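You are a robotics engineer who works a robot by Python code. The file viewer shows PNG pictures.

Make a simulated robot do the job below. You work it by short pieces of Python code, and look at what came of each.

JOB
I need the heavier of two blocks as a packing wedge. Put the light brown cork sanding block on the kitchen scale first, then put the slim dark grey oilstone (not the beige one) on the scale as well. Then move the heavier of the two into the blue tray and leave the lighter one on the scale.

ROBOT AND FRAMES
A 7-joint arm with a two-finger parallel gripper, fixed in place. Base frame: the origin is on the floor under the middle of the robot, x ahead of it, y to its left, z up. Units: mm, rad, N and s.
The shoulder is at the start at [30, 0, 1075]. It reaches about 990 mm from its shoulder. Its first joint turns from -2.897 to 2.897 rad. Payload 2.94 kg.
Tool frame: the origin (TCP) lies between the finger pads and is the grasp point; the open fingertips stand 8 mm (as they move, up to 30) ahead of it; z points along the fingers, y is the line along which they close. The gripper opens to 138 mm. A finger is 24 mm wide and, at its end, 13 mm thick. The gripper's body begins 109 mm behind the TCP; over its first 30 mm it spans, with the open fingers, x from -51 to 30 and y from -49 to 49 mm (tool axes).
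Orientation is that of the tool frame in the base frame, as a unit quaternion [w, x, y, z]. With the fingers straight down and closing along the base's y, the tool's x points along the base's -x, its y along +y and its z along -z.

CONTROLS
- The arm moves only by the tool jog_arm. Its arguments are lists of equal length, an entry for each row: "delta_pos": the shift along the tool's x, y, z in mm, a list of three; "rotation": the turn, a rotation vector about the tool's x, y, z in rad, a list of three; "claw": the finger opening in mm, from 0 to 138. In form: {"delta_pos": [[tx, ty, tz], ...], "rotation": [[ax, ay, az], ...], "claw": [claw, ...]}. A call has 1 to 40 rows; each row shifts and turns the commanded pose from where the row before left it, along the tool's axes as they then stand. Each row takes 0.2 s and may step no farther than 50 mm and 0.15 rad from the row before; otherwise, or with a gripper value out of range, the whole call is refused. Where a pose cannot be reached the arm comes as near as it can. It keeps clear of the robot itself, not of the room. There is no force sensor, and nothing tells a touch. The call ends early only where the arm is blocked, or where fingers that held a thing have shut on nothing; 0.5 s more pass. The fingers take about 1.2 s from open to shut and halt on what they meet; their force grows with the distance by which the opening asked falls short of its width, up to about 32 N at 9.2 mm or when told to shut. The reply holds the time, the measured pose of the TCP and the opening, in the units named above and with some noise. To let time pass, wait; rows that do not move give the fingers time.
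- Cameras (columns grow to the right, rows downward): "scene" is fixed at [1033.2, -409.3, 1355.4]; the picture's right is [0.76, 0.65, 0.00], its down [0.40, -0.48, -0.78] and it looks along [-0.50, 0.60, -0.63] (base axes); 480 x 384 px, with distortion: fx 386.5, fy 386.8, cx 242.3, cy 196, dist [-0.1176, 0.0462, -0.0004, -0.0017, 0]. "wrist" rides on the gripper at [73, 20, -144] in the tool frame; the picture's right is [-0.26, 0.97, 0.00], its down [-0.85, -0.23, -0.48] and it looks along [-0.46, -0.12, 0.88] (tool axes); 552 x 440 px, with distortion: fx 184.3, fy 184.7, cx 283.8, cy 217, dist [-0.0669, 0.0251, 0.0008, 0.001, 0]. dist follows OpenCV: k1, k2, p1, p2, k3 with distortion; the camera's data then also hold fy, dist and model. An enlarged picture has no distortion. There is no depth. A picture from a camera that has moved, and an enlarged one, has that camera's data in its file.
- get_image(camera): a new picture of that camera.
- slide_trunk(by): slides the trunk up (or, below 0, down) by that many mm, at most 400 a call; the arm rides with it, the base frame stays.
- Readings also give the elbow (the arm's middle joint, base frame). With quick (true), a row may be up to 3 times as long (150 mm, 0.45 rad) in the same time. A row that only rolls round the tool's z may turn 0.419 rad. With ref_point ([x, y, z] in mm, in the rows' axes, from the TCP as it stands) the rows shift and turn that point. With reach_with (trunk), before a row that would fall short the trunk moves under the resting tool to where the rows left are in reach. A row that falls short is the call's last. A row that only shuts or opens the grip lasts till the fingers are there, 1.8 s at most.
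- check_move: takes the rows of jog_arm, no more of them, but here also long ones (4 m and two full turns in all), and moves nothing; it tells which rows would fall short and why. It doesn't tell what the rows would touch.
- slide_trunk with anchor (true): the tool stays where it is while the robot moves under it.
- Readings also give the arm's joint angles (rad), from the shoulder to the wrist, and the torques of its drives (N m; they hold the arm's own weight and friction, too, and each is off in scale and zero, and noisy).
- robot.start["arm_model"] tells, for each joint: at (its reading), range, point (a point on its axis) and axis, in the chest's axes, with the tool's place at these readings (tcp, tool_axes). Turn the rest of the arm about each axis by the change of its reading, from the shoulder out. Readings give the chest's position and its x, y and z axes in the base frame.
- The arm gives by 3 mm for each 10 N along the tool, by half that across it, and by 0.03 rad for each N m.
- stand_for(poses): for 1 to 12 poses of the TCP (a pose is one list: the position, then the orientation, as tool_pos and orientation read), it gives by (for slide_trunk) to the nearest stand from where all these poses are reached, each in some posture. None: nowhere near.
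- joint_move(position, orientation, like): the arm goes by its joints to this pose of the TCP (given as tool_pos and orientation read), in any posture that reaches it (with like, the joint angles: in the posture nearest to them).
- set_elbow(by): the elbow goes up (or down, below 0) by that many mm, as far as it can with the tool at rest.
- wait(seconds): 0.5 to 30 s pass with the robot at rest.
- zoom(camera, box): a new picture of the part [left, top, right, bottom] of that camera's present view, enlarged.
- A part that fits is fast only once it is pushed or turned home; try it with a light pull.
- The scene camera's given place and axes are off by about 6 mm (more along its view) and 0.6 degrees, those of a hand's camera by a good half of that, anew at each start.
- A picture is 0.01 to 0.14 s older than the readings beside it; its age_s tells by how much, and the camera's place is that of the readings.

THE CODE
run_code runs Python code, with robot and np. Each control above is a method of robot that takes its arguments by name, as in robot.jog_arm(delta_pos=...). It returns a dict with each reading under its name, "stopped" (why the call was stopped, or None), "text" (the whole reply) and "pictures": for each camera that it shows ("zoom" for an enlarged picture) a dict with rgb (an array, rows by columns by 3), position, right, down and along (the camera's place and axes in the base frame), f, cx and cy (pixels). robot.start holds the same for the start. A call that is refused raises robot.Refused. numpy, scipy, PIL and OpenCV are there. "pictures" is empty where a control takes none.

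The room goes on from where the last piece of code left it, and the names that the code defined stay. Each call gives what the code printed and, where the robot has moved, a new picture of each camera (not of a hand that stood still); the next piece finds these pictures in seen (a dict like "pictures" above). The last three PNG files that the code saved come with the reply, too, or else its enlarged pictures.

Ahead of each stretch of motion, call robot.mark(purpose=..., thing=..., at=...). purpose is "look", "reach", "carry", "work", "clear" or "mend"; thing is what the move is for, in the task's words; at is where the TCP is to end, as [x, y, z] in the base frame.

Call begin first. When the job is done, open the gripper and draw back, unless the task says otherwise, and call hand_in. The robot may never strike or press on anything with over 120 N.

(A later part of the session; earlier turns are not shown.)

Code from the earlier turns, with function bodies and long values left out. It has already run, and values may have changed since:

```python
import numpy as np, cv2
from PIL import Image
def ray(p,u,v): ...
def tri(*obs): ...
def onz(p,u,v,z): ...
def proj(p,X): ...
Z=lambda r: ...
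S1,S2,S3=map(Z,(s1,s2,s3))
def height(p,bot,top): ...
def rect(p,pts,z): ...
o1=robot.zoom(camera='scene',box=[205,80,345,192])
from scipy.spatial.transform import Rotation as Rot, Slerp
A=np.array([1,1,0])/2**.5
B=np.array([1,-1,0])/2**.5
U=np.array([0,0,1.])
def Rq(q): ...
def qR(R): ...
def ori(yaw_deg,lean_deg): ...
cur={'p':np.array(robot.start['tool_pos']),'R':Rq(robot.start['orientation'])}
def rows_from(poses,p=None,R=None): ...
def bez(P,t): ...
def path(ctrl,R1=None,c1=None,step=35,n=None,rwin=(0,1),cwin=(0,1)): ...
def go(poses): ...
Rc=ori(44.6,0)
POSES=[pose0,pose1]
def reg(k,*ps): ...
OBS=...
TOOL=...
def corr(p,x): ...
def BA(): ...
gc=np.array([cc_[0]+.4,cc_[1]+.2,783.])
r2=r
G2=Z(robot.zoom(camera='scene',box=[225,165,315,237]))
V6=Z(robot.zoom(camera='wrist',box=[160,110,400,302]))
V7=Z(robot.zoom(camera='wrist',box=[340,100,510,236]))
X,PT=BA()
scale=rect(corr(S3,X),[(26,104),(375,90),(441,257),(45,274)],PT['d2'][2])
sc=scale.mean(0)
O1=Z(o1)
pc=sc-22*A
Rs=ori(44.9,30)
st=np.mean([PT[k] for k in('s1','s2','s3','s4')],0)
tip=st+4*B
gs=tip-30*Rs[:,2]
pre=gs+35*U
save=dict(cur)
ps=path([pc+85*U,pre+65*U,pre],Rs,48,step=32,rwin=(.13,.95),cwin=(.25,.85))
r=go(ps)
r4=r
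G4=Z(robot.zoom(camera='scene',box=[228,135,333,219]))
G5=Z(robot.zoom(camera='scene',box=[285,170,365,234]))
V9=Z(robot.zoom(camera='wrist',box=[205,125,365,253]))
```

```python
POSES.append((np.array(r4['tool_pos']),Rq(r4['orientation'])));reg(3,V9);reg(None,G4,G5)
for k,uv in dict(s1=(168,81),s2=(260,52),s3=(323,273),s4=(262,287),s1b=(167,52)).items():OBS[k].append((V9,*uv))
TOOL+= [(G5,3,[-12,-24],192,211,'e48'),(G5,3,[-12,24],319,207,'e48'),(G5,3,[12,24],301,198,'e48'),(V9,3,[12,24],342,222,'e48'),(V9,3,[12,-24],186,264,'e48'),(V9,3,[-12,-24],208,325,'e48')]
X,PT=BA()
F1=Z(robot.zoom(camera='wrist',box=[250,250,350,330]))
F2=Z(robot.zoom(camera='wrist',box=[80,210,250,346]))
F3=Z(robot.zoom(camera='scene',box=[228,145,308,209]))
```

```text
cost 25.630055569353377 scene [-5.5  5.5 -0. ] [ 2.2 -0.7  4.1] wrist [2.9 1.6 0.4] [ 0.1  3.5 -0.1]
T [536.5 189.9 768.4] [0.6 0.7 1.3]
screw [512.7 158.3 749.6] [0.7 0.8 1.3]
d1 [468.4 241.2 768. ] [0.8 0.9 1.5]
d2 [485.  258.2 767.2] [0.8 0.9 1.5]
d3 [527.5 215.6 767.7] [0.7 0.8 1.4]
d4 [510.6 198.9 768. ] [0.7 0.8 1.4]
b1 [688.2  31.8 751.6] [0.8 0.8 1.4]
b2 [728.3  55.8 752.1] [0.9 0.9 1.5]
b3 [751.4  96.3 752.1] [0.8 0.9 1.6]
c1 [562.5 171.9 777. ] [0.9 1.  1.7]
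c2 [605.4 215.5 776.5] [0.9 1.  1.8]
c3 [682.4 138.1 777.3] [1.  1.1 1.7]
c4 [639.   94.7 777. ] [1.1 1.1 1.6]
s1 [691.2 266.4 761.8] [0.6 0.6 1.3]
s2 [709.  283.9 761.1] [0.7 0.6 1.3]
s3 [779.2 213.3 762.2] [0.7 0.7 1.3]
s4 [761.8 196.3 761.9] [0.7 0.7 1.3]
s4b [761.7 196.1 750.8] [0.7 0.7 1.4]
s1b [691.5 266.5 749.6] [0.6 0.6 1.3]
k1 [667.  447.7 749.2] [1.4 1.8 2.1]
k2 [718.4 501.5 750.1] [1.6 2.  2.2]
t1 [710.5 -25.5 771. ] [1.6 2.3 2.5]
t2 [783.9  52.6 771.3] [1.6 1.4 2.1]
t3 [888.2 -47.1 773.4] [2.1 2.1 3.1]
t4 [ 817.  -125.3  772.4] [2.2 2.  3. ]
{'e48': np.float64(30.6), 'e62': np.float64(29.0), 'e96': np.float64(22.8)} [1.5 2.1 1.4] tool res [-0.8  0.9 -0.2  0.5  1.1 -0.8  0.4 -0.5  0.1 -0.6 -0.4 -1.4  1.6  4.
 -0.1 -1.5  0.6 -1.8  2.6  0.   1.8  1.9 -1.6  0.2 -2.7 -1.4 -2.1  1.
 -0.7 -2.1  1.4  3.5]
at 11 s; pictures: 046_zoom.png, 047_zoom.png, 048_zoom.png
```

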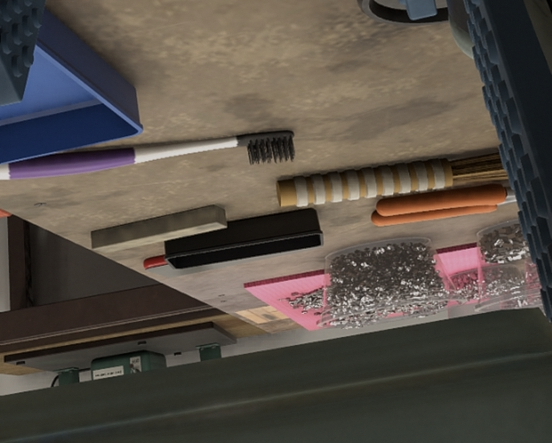

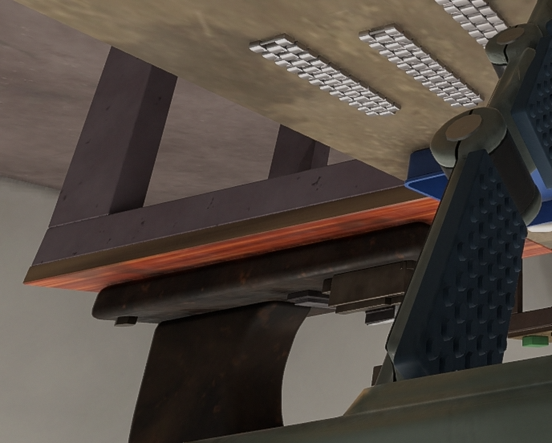

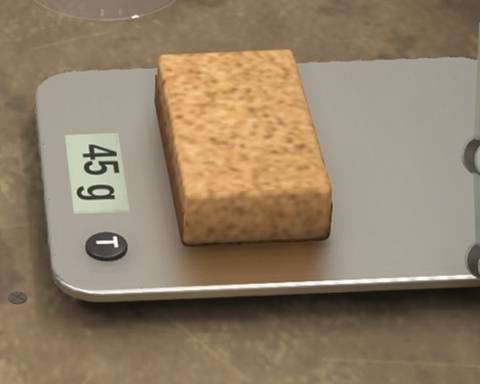

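```python
F4=Z(robot.zoom(camera='wrist',box=[258,270,318,318]))
print('beige rgb',F1['rgb'][222:230,150:170].mean((0,1)),'grey rgb',V9['rgb'][150:200,240:270].mean((0,1)),onz(F1,158,228,760))
st=np.mean([PT[k] for k in('s1','s2','s3','s4')],0)
tip=st+4*B+1.0*A;tip[2]=758.2
gs=tip-30*Rs[:,2]
robot.mark(purpose='reach',thing='slim dark grey oilstone',at=gs.tolist())
r=go(path([gs],Rs,40,step=14));r5=r
G6=Z(robot.zoom(camera='scene',box=[285,175,365,239]))
V10=Z(robot.zoom(camera='wrist',box=[215,140,355,252]))
```

```text
beige rgb [64.1 57.5 46.6] grey rgb [95.6 91.9 80. ] [1065.1 -332.2  760. ]
stopped None | cmd [728.2 248.5 784.2] meas [728.4, 248.4, 783.2] rot err [4. 3. 2.] w 41.5 t 12.1
 q [-0.635, 1.37, -0.394, 0.616, -0.141, 1.063, 1.424] tau [0.13, -35.19, -3.46, -6.74, -0.93, -0.22, -0.07] chest [0.9, -0.5, 1073.5]
at 12 s; pictures: scene, wrist, 049_zoom.png, 051_zoom.png, 052_zoom.png
```

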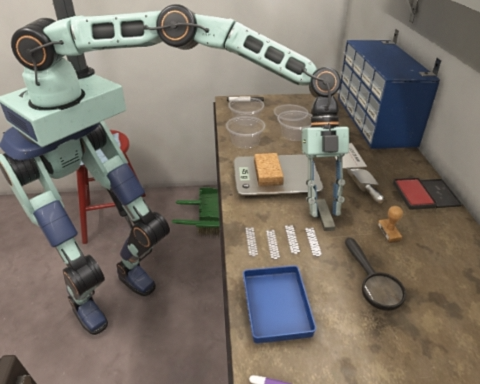

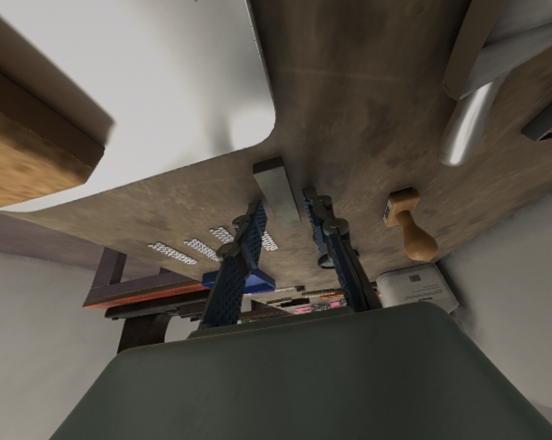

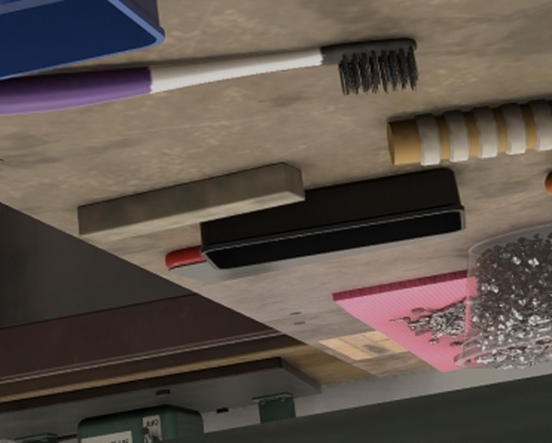

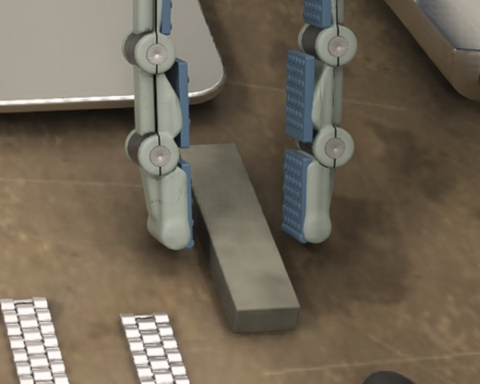

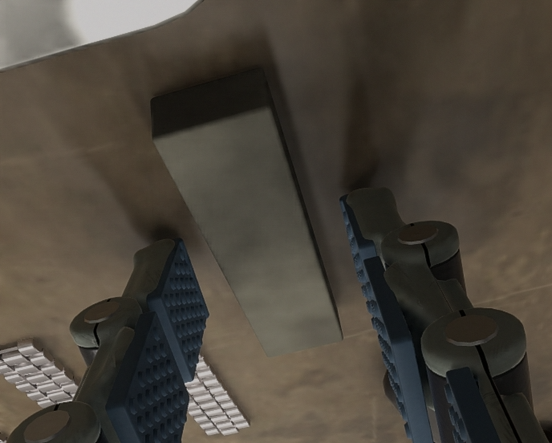

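```python
print('shaded faces: far stone',F1['rgb'][222:230,150:170].mean((0,1)),'near stone',V9['rgb'][48:58,200:220].mean((0,1)))
r=go([(gs,Rs,14.)]);r6=r
G7=Z(robot.zoom(camera='scene',box=[285,175,365,239]))
V11=Z(robot.zoom(camera='wrist',box=[215,140,355,252]))
```

```text
shaded faces: far stone [64.1 57.5 46.6] near stone [27.7 25.5 20.5]
stopped None | cmd [728.2 248.5 784.2] meas [728.5, 248.2, 783.3] rot err [4. 3. 2.] w 25.0 t 12.8
 q [-0.635, 1.37, -0.394, 0.618, -0.141, 1.063, 1.426] tau [-0.31, -35.52, -3.28, -6.75, -0.88, -0.19, -0.12] chest [0.9, -0.5, 1073.5]
at 13 s; pictures: scene, wrist, 055_zoom.png, 056_zoom.png
```

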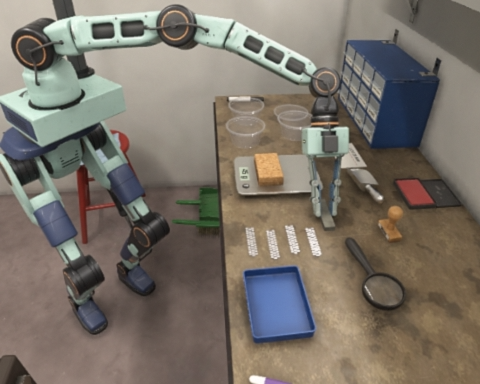

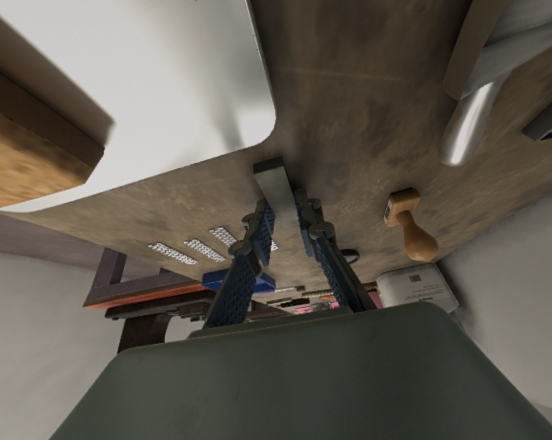

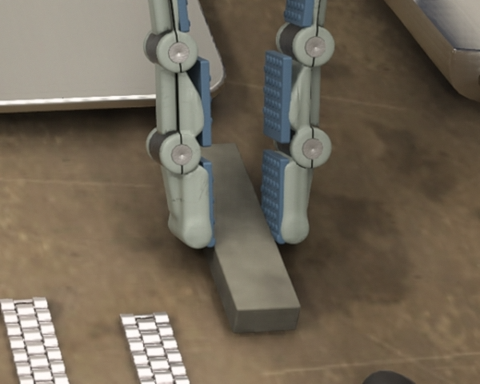

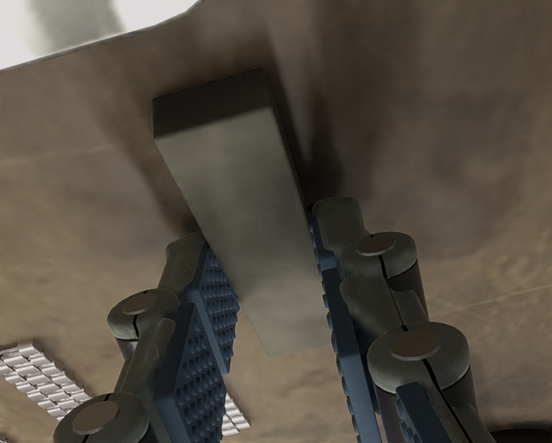

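```python
def rounded(P,rad):
    P=[np.array(p,float) for p in P];out=[P[0]]
    for i in range(1,len(P)-1):
        a=P[i-1]-P[i];b=P[i+1]-P[i];ra,rb=rad[i-1]
        p=P[i]+a/np.linalg.norm(a)*ra;q=P[i]+b/np.linalg.norm(b)*rb
        out+= [bez([p,P[i],q],t) for t in np.linspace(0,1,40)]
    out.append(P[-1]);return np.array(out)
def along(pts,n,R1=None,c=None):
    R0=cur['R'];R1=R0 if R1 is None else R1;c=cur['c'] if c is None else c
    rv=Rot.from_matrix(R0.T@R1).as_rotvec()
    s=np.r_[0,np.cumsum(np.linalg.norm(np.diff(pts,axis=0),axis=1))];out=[]
    for i in range(1,n+1):
        t=i/n;u=.5*(3*t*t-2*t**3)+.5*(10*t**3-15*t**4+6*t**5)
        out.append((np.array([np.interp(u*s[-1],s,pts[:,k]) for k in range(3)]),R0@Rot.from_rotvec(rv*np.clip((u-.15)/.7,0,1)).as_matrix(),c))
    return out
tgt=sc+58*A+3*B
pS=gs+(tgt-st);pS[2]=gs[2]+18.2
robot.mark(purpose='carry',thing='slim dark grey oilstone',at=pS.tolist())
h=gs[2]+52
ps=along(rounded([gs,[gs[0],gs[1],h],[pS[0],pS[1],h],pS],[(28,50),(22,50)]),14)
print(np.array([p[0] for p in ps]))
r=go(ps);r7=r
G8=Z(robot.zoom(camera='scene',box=[228,135,333,219]))
V12=Z(robot.zoom(camera='wrist',box=[215,140,355,252]))
```

```text
[[728.2 248.5 786.4]
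 [728.2 248.5 794.1]
 [728.2 248.5 807.8]
 [722.3 252.4 825.3]
 [703.6 264.7 834.7]
 [680.2 280.1 836.2]
 [655.2 296.7 836.2]
 [630.1 313.2 836.2]
 [607.  328.4 833.9]
 [597.4 334.7 813. ]
 [595.6 335.9 793.6]
 [595.5 336.  792.5]
 [595.5 336.  800.1]
 [595.5 336.  802.4]]
stopped stopped in row 9: the held thing left the tool; the commanded pose is now the measured one | cmd [595.5 336.  802.4] meas [614.3, 321.8, 835.9] rot err [-1. -2. -0.] w 13.9 t 15.0
 q [-0.927, 1.082, -0.436, 1.089, -0.171, 0.981, 1.599] tau [0.14, -31.45, -4.17, -6.6, -0.76, 0.09, -0.16] chest [1.1, -0.5, 1073.5]
at 15 s; pictures: scene, wrist, 059_zoom.png, 060_zoom.png
```

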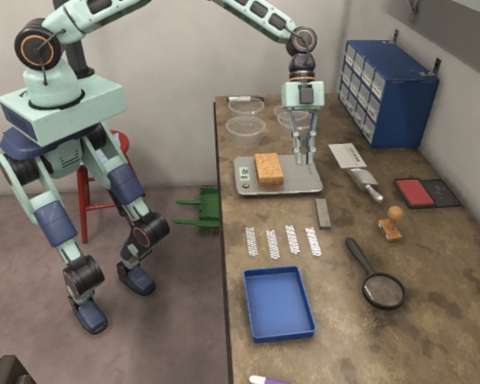

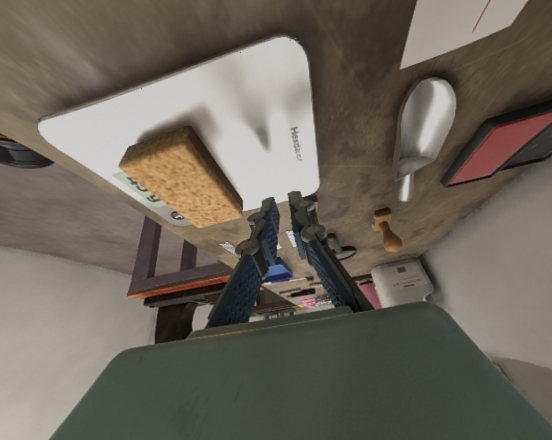

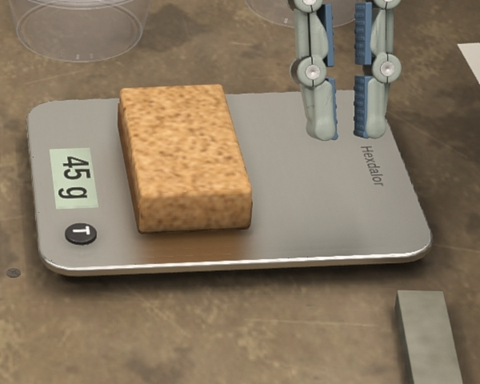

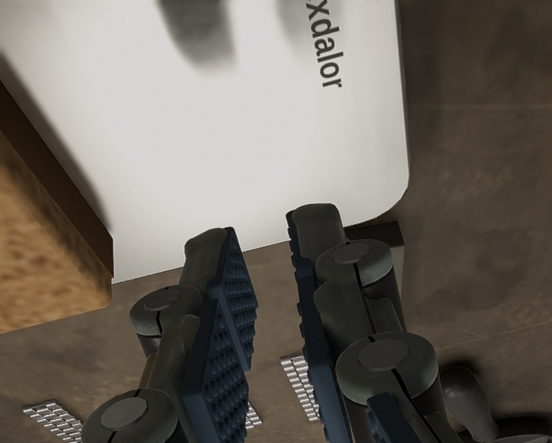

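```python
print(r7['text'])
cur['p']=np.array(r7['tool_pos']);cur['R']=Rq(r7['orientation']);cur['c']=14.
def overlay(p,r,w,box,name,e=30,s=4):
    q=corr(p,X);P,R=np.array(r['tool_pos']),Rq(r['orientation'])
    im=cv2.resize(p['rgb'][box[1]:box[3],box[0]:box[2]],None,fx=s,fy=s,interpolation=cv2.INTER_CUBIC)
    im=np.clip(255*(im/255.)**.7,0,255).astype(np.uint8).copy()
    for sy in(1,-1):
        for sx in (1,-1):
            Xw=P+R@np.array([12*sx,sy*w/2,e]);u=(proj(q,Xw)-box[:2]+.5)*s
            cv2.circle(im,tuple(int(a) for a in u),3,(255,0,0),-1)
    Image.fromarray(im).save(name)
POSES.append((np.array(r6['tool_pos']),Rq(r6['orientation'])));reg(4,V10,V11);reg(None,G6,G7,G8)
overlay(G7,r6,25,[150,130,330,290],'a.png')
overlay(V11,r6,25,[160,180,380,380],'b.png')
overlay(G6,r5,41.5,[140,130,340,290],'c.png')
```

```text
time_s: 15.0
tool_pos: [614.3, 321.8, 835.9]
orientation: [0.24, 0.37, 0.892, -0.099]
gripper_width: 13.9
joint angles: [-0.927, 1.082, -0.436, 1.089, -0.171, 0.981, 1.599]
joint torques: [0.14, -31.45, -4.17, -6.6, -0.76, 0.09, -0.16]
elbow: [242.8, 256.0, 1214.0]
joints allow a turn about the tool's z of: [1.745, -4.887]
trunk travel left (down, up): [-295.0, 159.0]
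chest position: [1.1, -0.5, 1073.5]
chest axes: [[1.0, 0.0, -0.0002], [0.0, 1.0, 0.0], [0.0002, 0.0, 1.0]]
stopped in row 9: the held thing left the tool; the commanded pose is now the measured one
at 15 s; pictures: a.png, b.png, c.png
```

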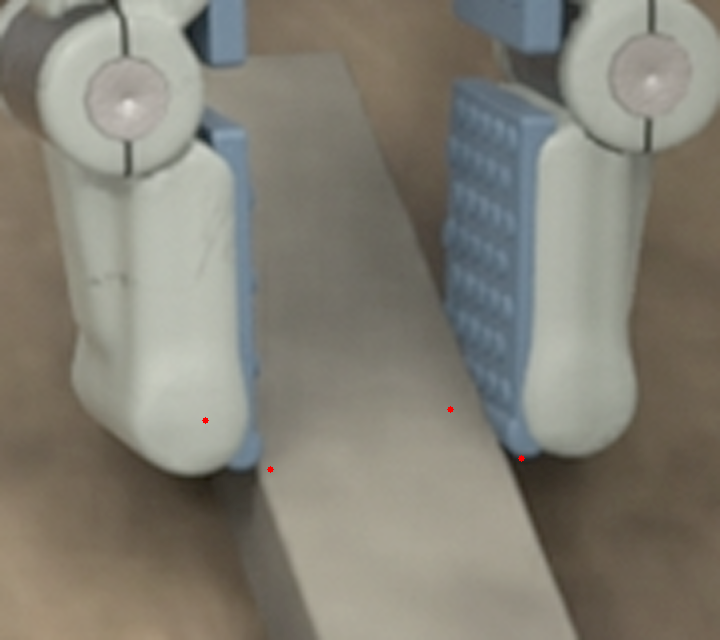

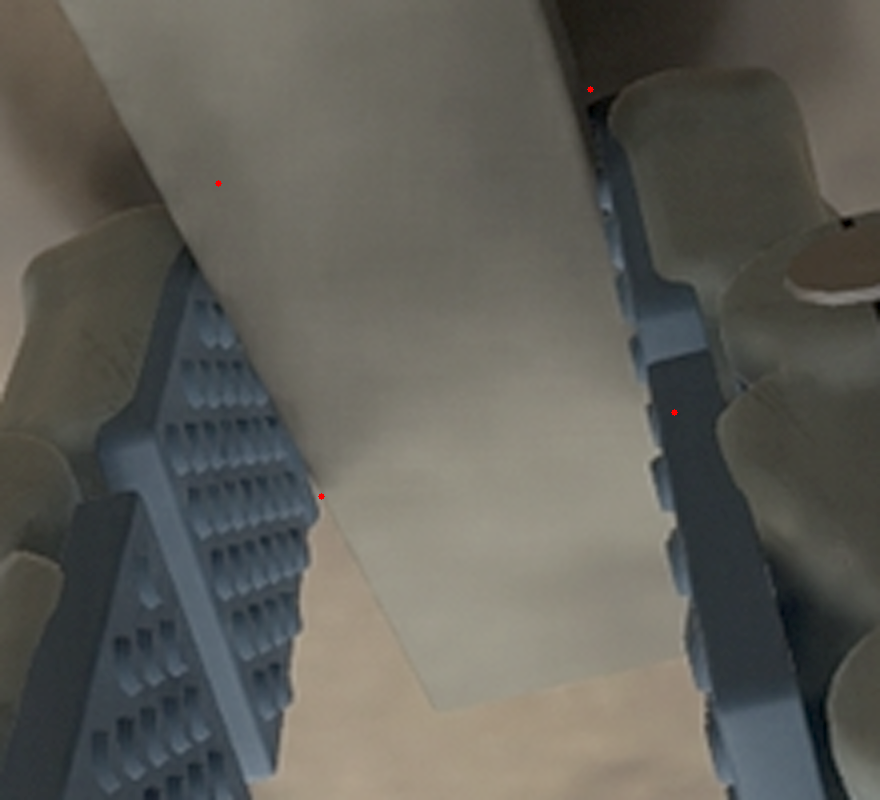

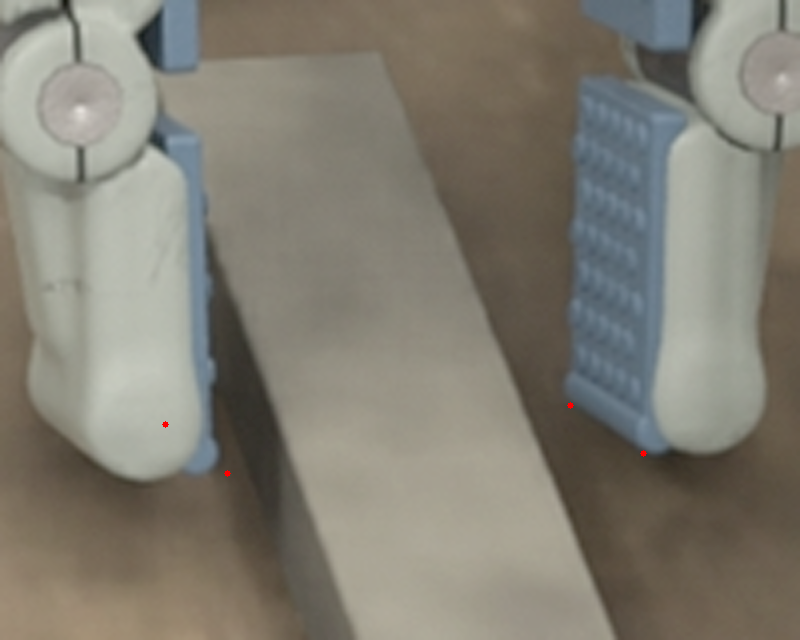

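```python
G9=Z(robot.zoom(camera='scene',box=[285,180,365,244]));reg(None,G9)
V13=Z(robot.zoom(camera='wrist',box=[265,175,345,239]))
POSES.append((np.array(r7['tool_pos']),Rq(r7['orientation'])));reg(5,V12,V13)
im=np.hstack([S2['rgb'][90:330,140:330],G9['rgb'][90:330,140:330]])
Image.fromarray(cv2.resize(im,None,fx=3,fy=3,interpolation=cv2.INTER_CUBIC)).save('a.png')
Image.fromarray(G9['rgb']).save('b.png');Image.fromarray(V13['rgb']).save('c.png')
```

```text
at 15 s; pictures: a.png, b.png, c.png
```

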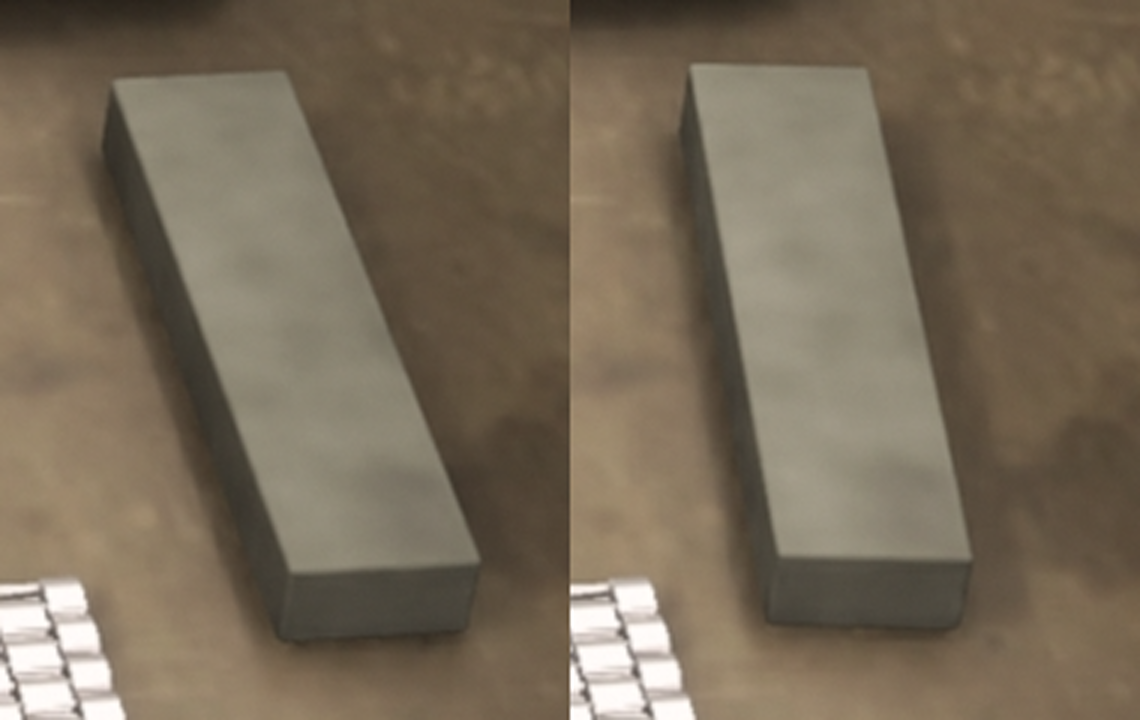

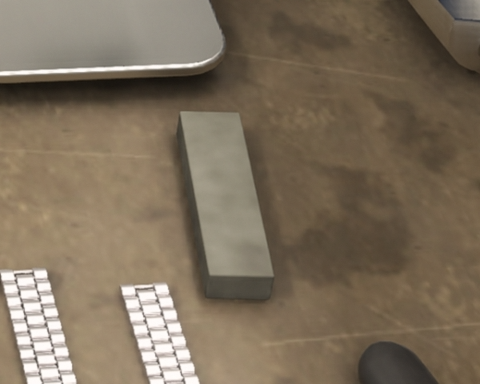

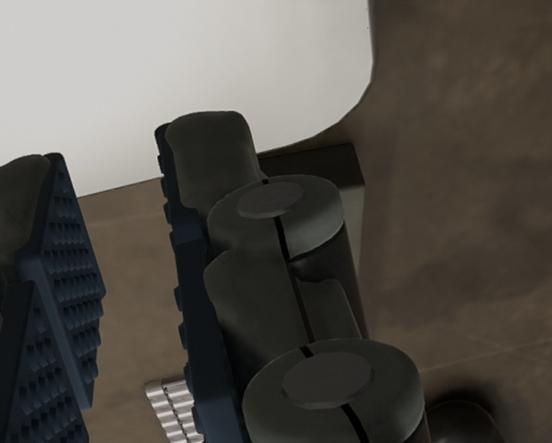

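```python
f=lambda u,v,o=0:(140+(u-o+.5)/3-.5,90+(v+.5)/3-.5)
old=rect(corr(S2,X),[f(112,79),f(287,71),f(480,562),f(289,573)],761.8)
new=rect(corr(G9,X),[f(691,65,570),f(867,69,570),f(972,560,570),f(777,556,570)],761.8)
st2=new.mean(0);e=(new[2]+new[3]-new[0]-new[1]);yaw2=np.degrees(np.arctan2(e[1],e[0]))+90;b2=e/np.linalg.norm(e)
print(st2,yaw2)
for lean in (16,18,20,22,25,30):
    R=ori(yaw2,lean);tip=st2+2*b2;tip[2]=751.3+12*np.sin(np.radians(lean));g=tip-30*R[:,2]
    rr=robot.check_move(**rows_from([(g+35*U,R,45),(g,R,45)]))
    print(lean,g,np.linalg.norm(g-272*R[:,2]-[31,0,1073.5]),rr['text'][:200])
```

```text
[[691.  266.7 761.8]
 [708.4 284.  761.8]
 [778.7 213.9 761.8]
 [761.3 196.3 761.8]] c [734.8 240.3 761.8]
  len 24.6 ang 44.7
  len 99.2 ang -45.0
  len 24.7 ang -134.7
  len 99.5 ang 135.0
[[690.3 270.2 761.8]
 [709.3 285.3 761.8]
 [770.9 207.8 761.8]
 [751.7 192.3 761.8]] c [730.5 238.9 761.8]
  len 24.3 ang 38.5
  len 99.1 ang -51.5
  len 24.7 ang -141.2
  len 99.2 ang 128.3
[730.5 238.9 761.8] 38.38569492300525
16 [726.6 243.8 783.4] 716.7147860797999 would fall short: row 1, 2 (row 1: the arm is stretched; short by 6.0 mm and 0.017 rad; no clear posture reaches the last pose from here; it does with the tool turned by [0.157, -0.192, 0.07] rad abou
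18 [726.  244.6 783.5] 714.5612873487707 every row is in reach
20 [725.4 245.4 783.6] 712.5942369581727 every row is in reach
22 [724.8 246.1 783.6] 710.8170684330183 every row is in reach
25 [723.9 247.3 783.6] 708.5140491881681 every row is in reach
30 [722.5 249.1 783.3] 705.6642197851343 every row is in reach
at 15 s; pictures: scene, wrist
```

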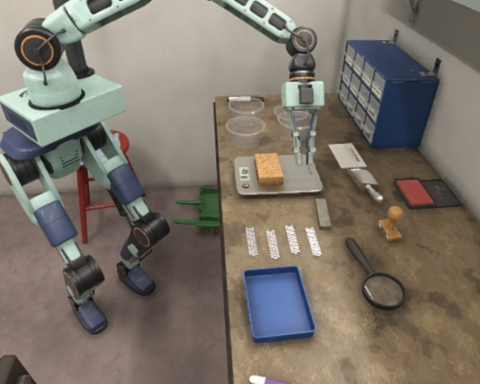

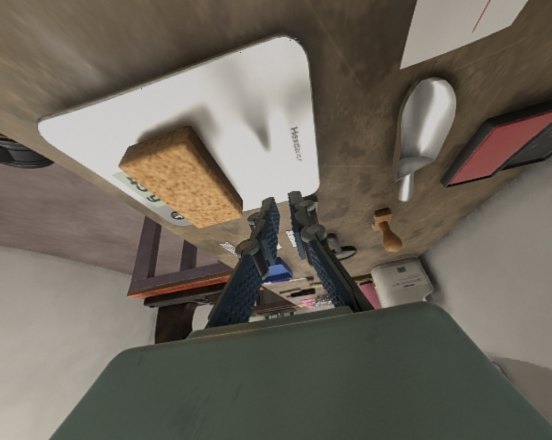

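```python
POSES[4]=(np.array(r5['tool_pos']),Rq(r5['orientation']))
for k,uv in dict(s1=(153,138),s2=(271,105),s3=(342,339),s4=(270,357),s1b=(151,99)).items():OBS[k].append((V10,*uv))
TOOL+=[(V10,4,[12,20.75],339,197,'e41'),(V10,4,[12,-20.75],181,238,'e41'),(G6,4,[-12,-20.75],194,248,'e41'),(G6,4,[-12,20.75],300,242.5,'e41'),(G6,4,[12,20.75],281.5,230,'e41')]
X,PT=BA()
def ori2(yaw,lean,tilt):
    R=ori(yaw,lean);t=np.radians(yaw);b=np.array([np.sin(t),-np.cos(t),0])
    S=Rot.from_rotvec(b*np.radians(tilt)).as_matrix()@R
    assert (S[:,2]-R[:,2])@R[:,1]>=0
    return S
for lean,tilt in((20,1.8),(18,2),(16,2.5)):
    R=ori2(39.0,lean,tilt);tip=st2+2*b2;tip[2]=751.5+12*np.sin(np.radians(lean));g=tip-30*R[:,2]
    print(lean,g,np.linalg.norm(g-272*R[:,2]-[31,0,1073.5]))
```

```text
cost 29.20535944354718 scene [-5.2  4.6  0. ] [ 2.4 -0.4  3.3] wrist [3.2 1.8 0.6] [-0.5  4.   0.8]
T [536.4 190.3 767.9] [0.6 0.6 1.2]
screw [512.5 158.7 749.1] [0.6 0.7 1.3]
d1 [468.2 241.7 767.5] [0.8 0.8 1.4]
d2 [484.9 258.7 766.8] [0.8 0.8 1.5]
d3 [527.4 216.1 767.2] [0.6 0.7 1.4]
d4 [510.4 199.4 767.5] [0.7 0.7 1.4]
b1 [688.1  31.9 750.9] [0.8 0.8 1.3]
b2 [728.3  56.  751.5] [0.9 0.9 1.4]
b3 [751.5  96.5 751.5] [0.8 0.9 1.5]
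c1 [562.4 172.3 776.5] [0.9 1.  1.7]
c2 [605.4 216.  776. ] [0.9 0.9 1.8]
c3 [682.4 138.3 776.8] [0.9 1.1 1.6]
c4 [638.9  94.9 776.5] [1.1 1.1 1.6]
s1 [691.5 266.9 761.1] [0.5 0.5 1.2]
s2 [709.2 284.4 760.7] [0.6 0.5 1.2]
s3 [779.3 213.5 761.6] [0.6 0.6 1.2]
s4 [762.1 196.5 761.4] [0.6 0.6 1.2]
s4b [761.9 196.4 750.2] [0.7 0.7 1.3]
s1b [691.7 266.9 749.2] [0.5 0.5 1.2]
k1 [667.3 448.4 748.7] [1.3 1.7 2. ]
k2 [718.8 502.2 749.6] [1.5 1.9 2.1]
t1 [710.4 -25.5 770.4] [1.6 2.3 2.5]
t2 [783.9  52.7 770.7] [1.6 1.4 2. ]
t3 [888.3 -47.2 772.6] [2.1 2.1 3. ]
t4 [ 817.  -125.4  771.6] [2.2 1.9 2.9]
{'e41': np.float64(29.9), 'e48': np.float64(31.1), 'e62': np.float64(29.3), 'e96': np.float64(23.3)} [1.4 1.4 2.1 1.3] tool res [-0.9  0.9 -0.2  0.5  1.5 -0.9  0.2 -0.2 -0.4 -0.3 -1.  -0.8  1.1  4.5
  0.  -0.8  0.7 -1.3  2.3  0.   1.1  2.4 -2.4  0.6 -3.5 -0.9 -3.2  2.1
 -1.4 -1.   0.8  4.4  0.1 -1.   3.6 -2.7  1.7 -1.2 -0.3 -0.7 -0.  -0.3]
20 [724.6 244.7 783.8] 702.8186308108997
18 [725.2 243.9 783.7] 703.8416984368861
16 [725.6 243.  783.6] 703.5828701121205
at 15 s; pictures: none, as the robot has not moved
```

```python
def rounded(P,rad):
    P=[np.array(p,float) for p in P];out=[P[0]];used=0
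    for i in range(1,len(P)-1):
        a=P[i-1]-P[i];b=P[i+1]-P[i];ra,rb=rad[i-1]
        assert ra+used<=np.linalg.norm(a)+1e-6 and rb<=np.linalg.norm(b)+1e-6
        used=rb
        p=P[i]+a/np.linalg.norm(a)*ra;q=P[i]+b/np.linalg.norm(b)*rb
        out+= [bez([p,P[i],q],t) for t in np.linspace(0,1,40)]
    out.append(P[-1]);return np.array(out)
new=rect(corr(G9,X),[f(691,65,570),f(867,69,570),f(972,560,570),f(777,556,570)],761.2);st2=new.mean(0)
Rs2=ori2(38.8,18,2)
tip=st2+2*b2+0.5*Rs2[:,1];tip[2]=751.8+12*np.sin(np.radians(18));gs2=tip-30*Rs2[:,2]
robot.mark(purpose='mend',thing='slim dark grey oilstone',at=gs2.tolist())
ps=along(rounded([cur['p'],gs2+42*U,gs2],[(50,22)]),12,Rs2,42.)
print(np.array([p[0] for p in ps]))
ck=robot.check_move(**rows_from(ps))['text'];print(ck);assert 'every row' in ck
r=go(ps);r8=r
G10=Z(robot.zoom(camera='scene',box=[285,175,365,239]))
V14=Z(robot.zoom(camera='wrist',box=[215,140,355,252]))
```

```text
[[690.4 270.7 761.2]
 [709.4 285.8 761.2]
 [771.1 208.1 761.2]
 [751.9 192.6 761.2]] c [730.7 239.3 761.2]
  len 24.3 ang 38.4
  len 99.2 ang -51.5
  len 24.7 ang -141.2
  len 99.4 ang 128.2
[[616.  320.6 835.7]
 [621.8 316.6 835.2]
 [632.1 309.5 834.3]
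 [646.4 299.6 833.1]
 [663.8 287.5 831.5]
 [682.8 274.4 829.8]
 [701.7 261.3 827. ]
 [718.  250.  819.7]
 [725.7 244.7 805.7]
 [725.7 244.6 793.2]
 [725.7 244.6 786.1]
 [725.7 244.6 784. ]]
every row is in reach
stopped None | cmd [725.7 244.6 784. ] meas [725.5, 244.6, 783.0] rot err [ 3. -0.  4.] w 41.8 t 17.8
 q [-0.515, 1.389, -0.295, 0.485, -0.012, 1.178, 1.381] tau [0.11, -35.98, -2.09, -7.23, -0.57, -0.15, -0.09] chest [0.9, -0.5, 1073.5]
at 18 s; pictures: scene, wrist, 073_zoom.png, 074_zoom.png
```

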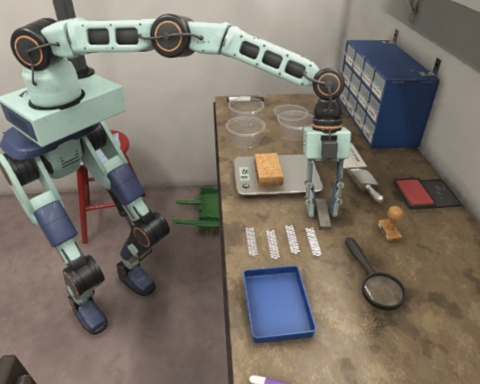

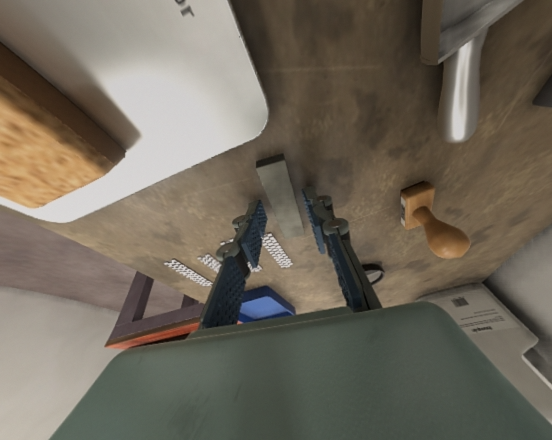

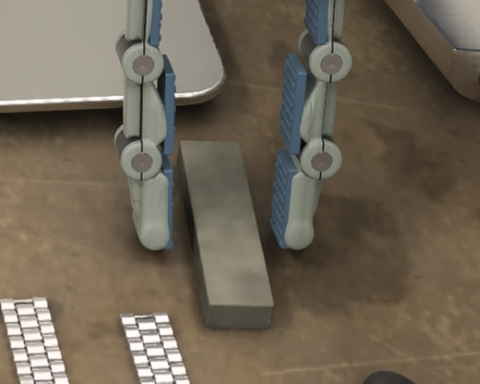

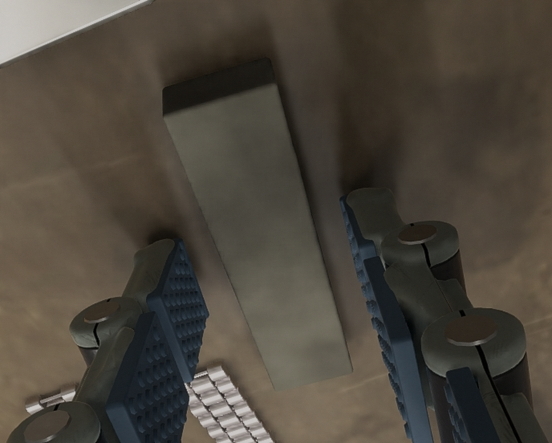

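```python
r=go([(gs2,Rs2,0.)]);r9=r
V15=Z(robot.zoom(camera='wrist',box=[215,140,355,252]))
assert 20<r['gripper_width']<26
Rs3=ori2(44.8,18,2)
off=Rs2.T@(st2-gs2)   # stone top centre in the tool
tgt=sc+58*A+3*B;tgt[2]=st2[2]+18.3
pS=tgt-Rs3@off;print(pS)
robot.mark(purpose='carry',thing='slim dark grey oilstone',at=pS.tolist())
r=go(path([gs2+24*U],n=4));r10=r
G11=Z(robot.zoom(camera='scene',box=[285,175,365,239]))
V16=Z(robot.zoom(camera='wrist',box=[215,140,355,252]))
```

```text
stopped None | cmd [725.7 244.6 784. ] meas [725.6, 244.5, 783.1] rot err [2. 3. 2.] w 25.0 t 18.8
 q [-0.515, 1.389, -0.293, 0.485, -0.012, 1.178, 1.379] tau [-0.09, -35.1, -2.15, -7.36, -0.55, -0.1, -0.17] chest [0.9, -0.5, 1073.5]
[597.1 332.3 802.3]
stopped None | cmd [725.7 244.6 808. ] meas [724.8, 245.1, 808.9] rot err [1. 1. 4.] w 25.0 t 20.2
 q [-0.515, 1.354, -0.293, 0.482, -0.014, 1.215, 1.37] tau [-0.12, -36.59, -2.28, -7.39, -0.62, -0.21, -0.11] chest [0.9, -0.5, 1073.5]
at 20 s; pictures: scene, wrist, 077_zoom.png, 079_zoom.png, 080_zoom.png
```

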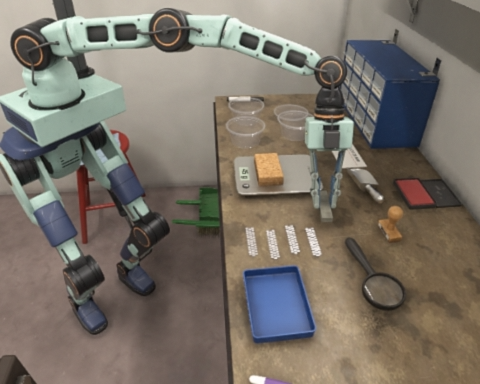

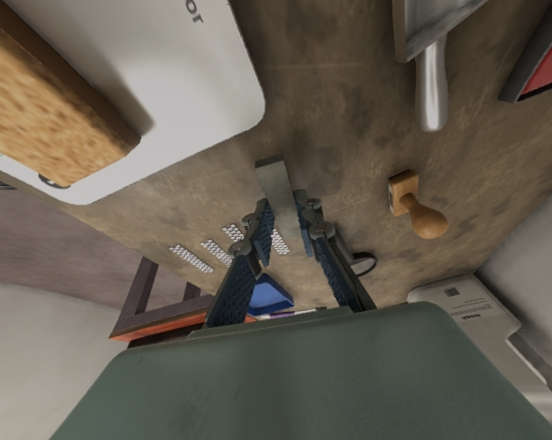

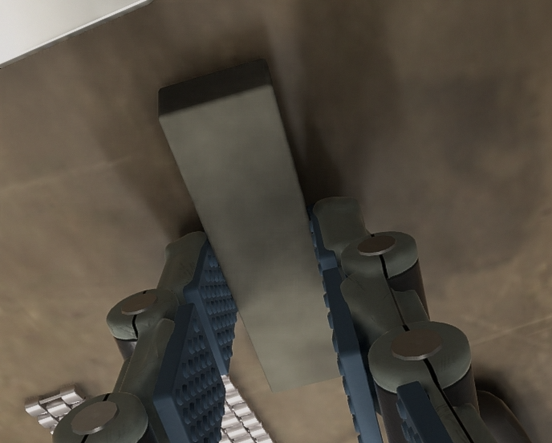

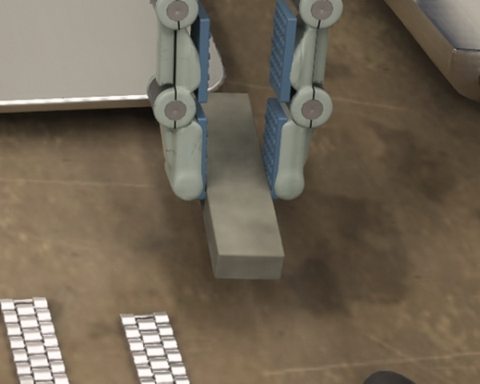

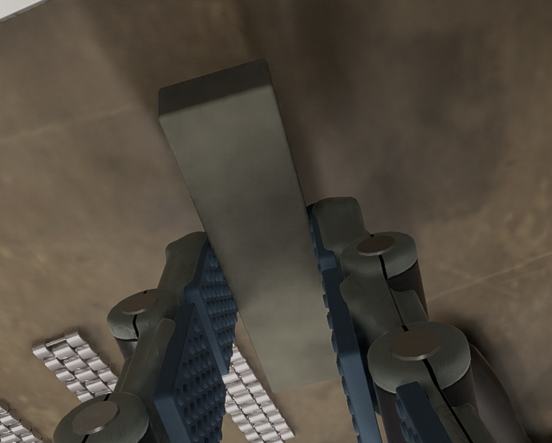

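```python
Rs3=ori(44.8,18)
pS=tgt-Rs3@off;pS[2]=801.6
robot.mark(purpose='carry',thing='slim dark grey oilstone',at=pS.tolist())
p0=cur['p'];h=826
ps=along(rounded([p0,[p0[0],p0[1],h],[pS[0],pS[1],h],pS],[(17,40),(13,45)]),13,Rs3,0.)
print(np.array([p[0] for p in ps]));assert min(p[0][2] for p in ps)>=pS[2]-1e-6
r=go(ps);r11=r
G12=Z(robot.zoom(camera='scene',box=[228,135,333,219]))
V17=Z(robot.zoom(camera='wrist',box=[215,140,355,252]))
```

```text
Traceback (most recent call last):
  File "code24", line 6, in <module>
    ps=along(rounded([p0,[p0[0],p0[1],h],[pS[0],pS[1],h],pS],[(17,40),(13,45)]),13,Rs3,0.)
             ~~~~~~~^^^^^^^^^^^^^^^^^^^^^^^^^^^^^^^^^^^^^^^^^^^^^^^^^^^^^^^^^^^
  File "code22", line 6, in rounded
    assert ra+used<=np.linalg.norm(a)+1e-6 and rb<=np.linalg.norm(b)+1e-6
           ^^^^^^^^^^^^^^^^^^^^^^^^^^^^^^^^^^^^^^^^^^^^^^^^^^^^^^^^^^^^^^
AssertionError
at 20 s; pictures: none, as the robot has not moved
```

```python
ps=along(rounded([p0,[p0[0],p0[1],h],[pS[0],pS[1],h],pS],[(17,40),(45,11)]),13,Rs3,0.)
print(np.array([p[0] for p in ps]));assert min(p[0][2] for p in ps)>=pS[2]-1e-6
r=go(ps);r11=r
G12=Z(robot.zoom(camera='scene',box=[228,135,333,219]))
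V17=Z(robot.zoom(camera='wrist',box=[215,140,355,252]))
```

```text
[[725.7 244.7 809.9]
 [724.  245.9 816. ]
 [716.2 251.2 822.4]
 [703.1 260.2 825.5]
 [686.5 271.7 826. ]
 [667.9 284.5 826. ]
 [648.5 297.8 826. ]
 [629.9 310.7 825.9]
 [613.3 322.1 824.6]
 [600.5 330.9 820.2]
 [597.7 332.8 810. ]
 [597.7 332.8 803.5]
 [597.7 332.8 801.6]]
stopped None | cmd [597.7 332.8 801.6] meas [597.8, 333.2, 801.9] rot err [-1.  4.  3.] w 25.0 t 23.4
 q [-0.808, 1.079, -0.302, 1.084, -0.054, 0.965, 1.489] tau [-0.52, -32.97, -3.47, -6.05, -0.62, -0.14, -0.02] chest [1.0, -0.5, 1073.5]
at 23 s; pictures: scene, wrist, 083_zoom.png, 084_zoom.png
```

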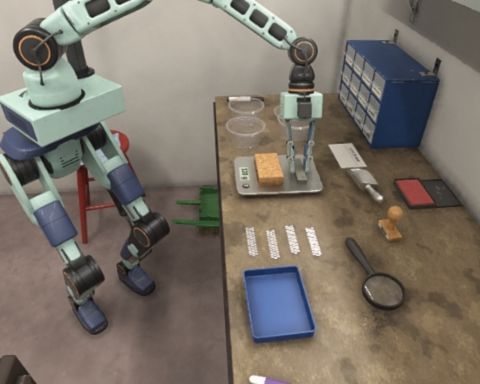

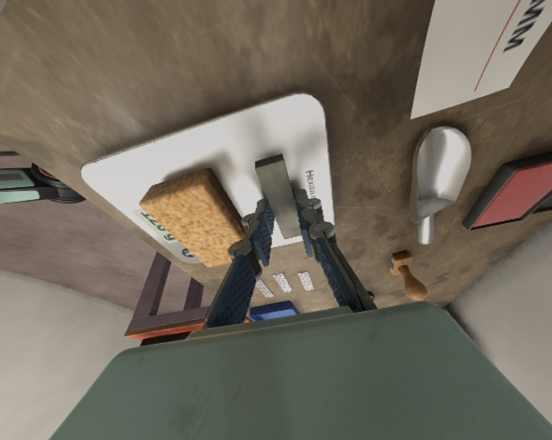

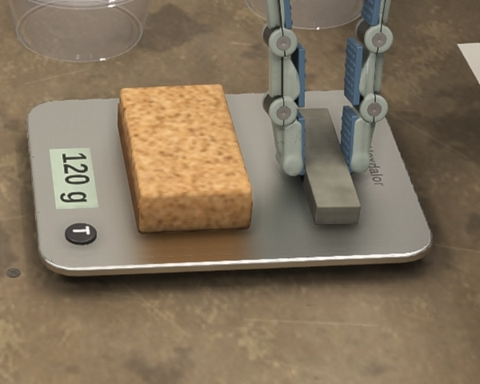

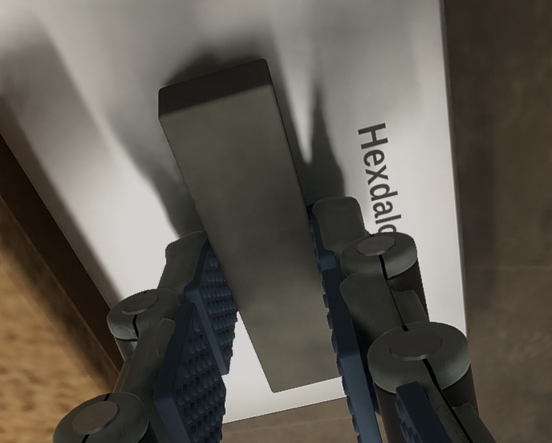

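```python
robot.mark(purpose='clear',thing='slim dark grey oilstone',at=(pS+20*U).tolist())
ps=[(pS,Rs3,42.)]
cur['c']=42.
ps+=path([pS+20*U],n=3)
r=go(ps);r12=r
robot.wait(seconds=1.0)
G13=Z(robot.zoom(camera='scene',box=[228,135,333,219]))
robot.wait(seconds=0.7)
G14=Z(robot.zoom(camera='scene',box=[228,135,333,219]))
V18=Z(robot.zoom(camera='wrist',box=[215,125,355,237]))
```

```text
stopped None | cmd [597.7 332.8 821.6] meas [597.2, 333.4, 821.0] rot err [-1.  2.  3.] w 41.8 t 24.7
 q [-0.812, 1.047, -0.305, 1.089, -0.056, 0.991, 1.484] tau [-0.14, -31.2, -3.18, -6.79, -0.53, 0.0, -0.17] chest [0.8, -0.6, 1073.5]
at 26 s; pictures: scene, wrist, 088_zoom.png, 090_zoom.png, 091_zoom.png
```

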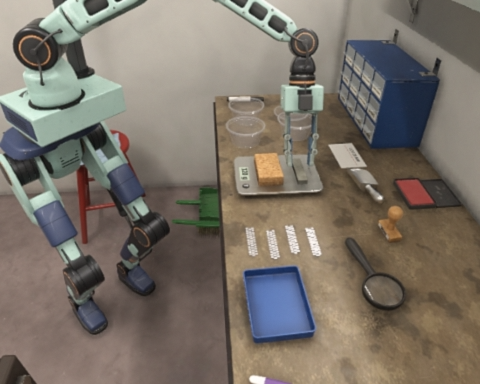

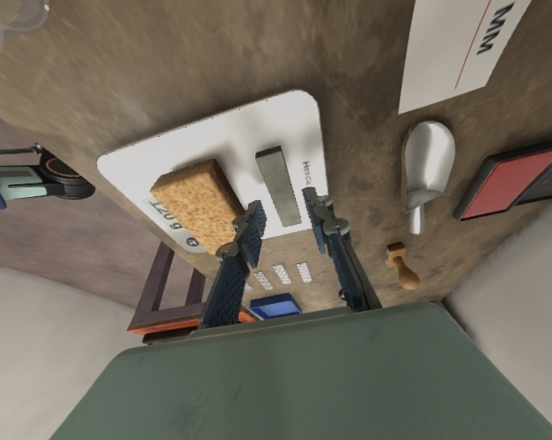

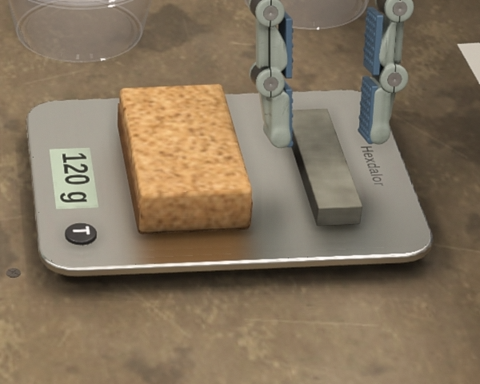

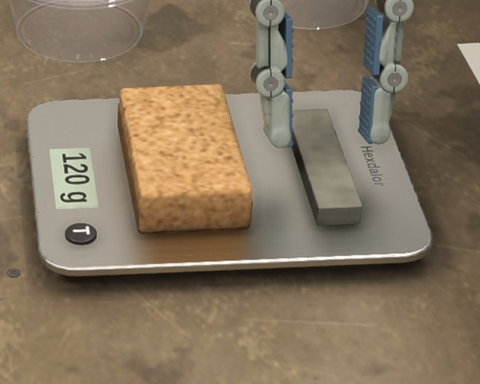

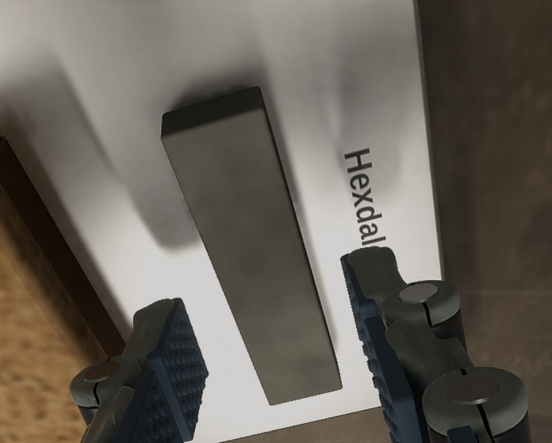

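```python
POSES.append((np.array(r12['tool_pos']),Rq(r12['orientation'])));reg(6,V18)
n3=rect(corr(V18,X),[(162,139),(265,107),(342,387),(269,405)],779.5)
print('expected',pS+Rs3@off)
tc=np.mean([PT[k] for k in('t1','t2','t3','t4')],0)
Rt=ori(46.4,18)
pT=tc-Rt@off;pT[2]=786.3;h=846
gS=pS.copy();gS[2]=801.6
cur0=dict(cur);cur['p']=gS
carry=along(rounded([gS,[gS[0],gS[1],h],[pT[0],pT[1],h],pT],[(24,45),(50,26)]),20,Rt,0.)
cur.update(cur0)
print(np.array([p[0] for p in carry]))
print(robot.check_move(**rows_from([(gS,Rs3,42.)]+carry))['text'])
assert np.linalg.norm((n3.mean(0)-(pS+Rs3@off))[:2])<3
robot.mark(purpose='reach',thing='slim dark grey oilstone',at=gS.tolist())
r=go(path([gS],n=4)+[(gS,Rs3,0.)]);r13=r
G15=Z(robot.zoom(camera='scene',box=[228,135,333,219]))
V19=Z(robot.zoom(camera='wrist',box=[215,140,355,252]))
```

```text
[[559.8 355.1 779.5]
 [577.2 373.1 779.5]
 [646.6 302.2 779.5]
 [629.3 284.3 779.5]] c [603.2 328.7 779.5]
  len 25.1 ang 45.9
  len 99.2 ang -45.6
  len 24.9 ang -134.2
  len 99.2 ang 134.5
expected [602.6 327.5 778.8]
[[597.7 332.8 803.7]
 [597.7 332.8 810.6]
 [597.7 332.8 823.1]
 [601.8 325.1 838.5]
 [612.7 305.  845.4]
 [626.7 279.2 846. ]
 [642.9 249.3 846. ]
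 [660.8 216.3 846. ]
 [679.9 181.  846. ]
 [699.6 144.6 846. ]
 [719.3 108.2 846. ]
 [738.4  73.  846. ]
 [756.3  39.9 846. ]
 [772.5  10.1 846. ]
 [786.3 -15.4 841.8]
 [794.5 -30.4 826.1]
 [794.8 -31.1 807.8]
 [794.8 -31.1 795.3]
 [794.8 -31.1 788.4]
 [794.8 -31.1 786.3]]
every row is in reach
stopped None | cmd [597.7 332.8 801.6] meas [598.4, 333.4, 801.3] rot err [-1.  4.  3.] w 25.3 t 28.2
 q [-0.81, 1.079, -0.304, 1.086, -0.052, 0.963, 1.489] tau [-0.31, -32.79, -3.12, -6.51, -0.53, -0.09, -0.05] chest [0.9, -0.5, 1073.5]
at 28 s; pictures: scene, wrist, 095_zoom.png, 096_zoom.png
```

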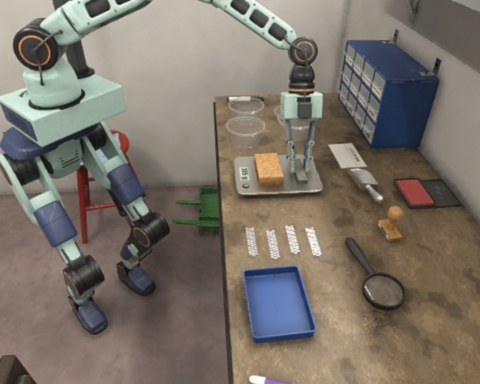

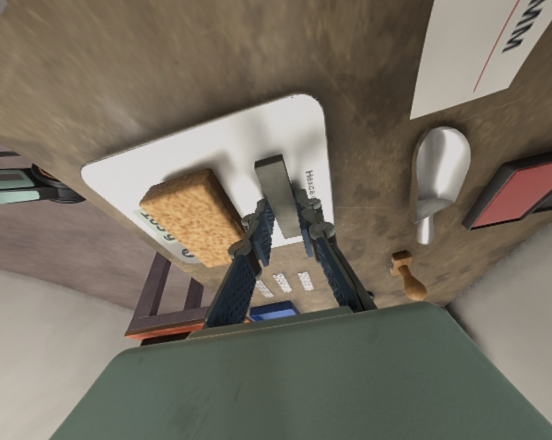

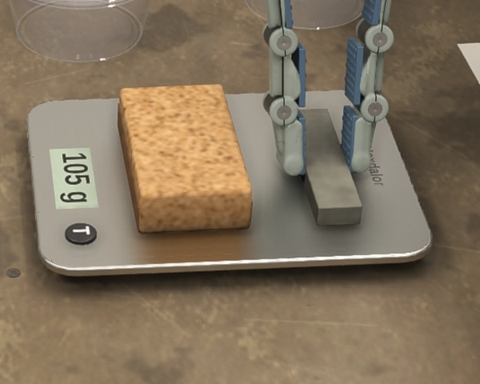

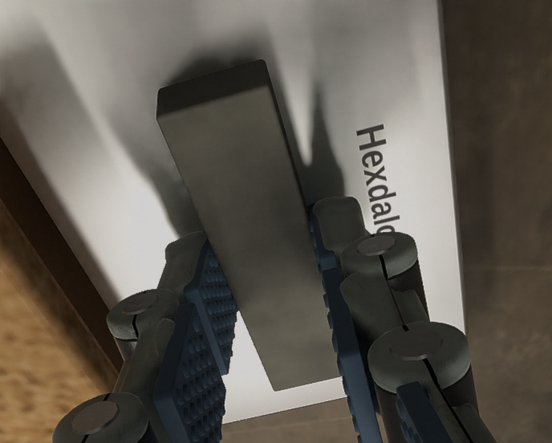

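```python
robot.mark(purpose='carry',thing='slim dark grey oilstone',at=pT.tolist())
r=go(carry);r14=r
G16=Z(robot.zoom(camera='scene',box=[222,255,337,347]))
V20=Z(robot.zoom(camera='wrist',box=[180,110,400,286]))
V21=Z(robot.zoom(camera='wrist',box=[215,140,355,252]))
```

```text
stopped None | cmd [794.8 -31.1 786.3] meas [795.4, -31.5, 786.7] rot err [ 1. -2. -2.] w 25.3 t 32.5
 q [-0.096, 1.365, -0.229, 0.518, -0.009, 1.047, 0.834] tau [0.72, -35.85, -1.96, -7.89, -0.49, -0.42, -0.11] chest [0.9, -0.4, 1073.5]
at 33 s; pictures: scene, wrist, 099_zoom.png, 100_zoom.png, 101_zoom.png
```

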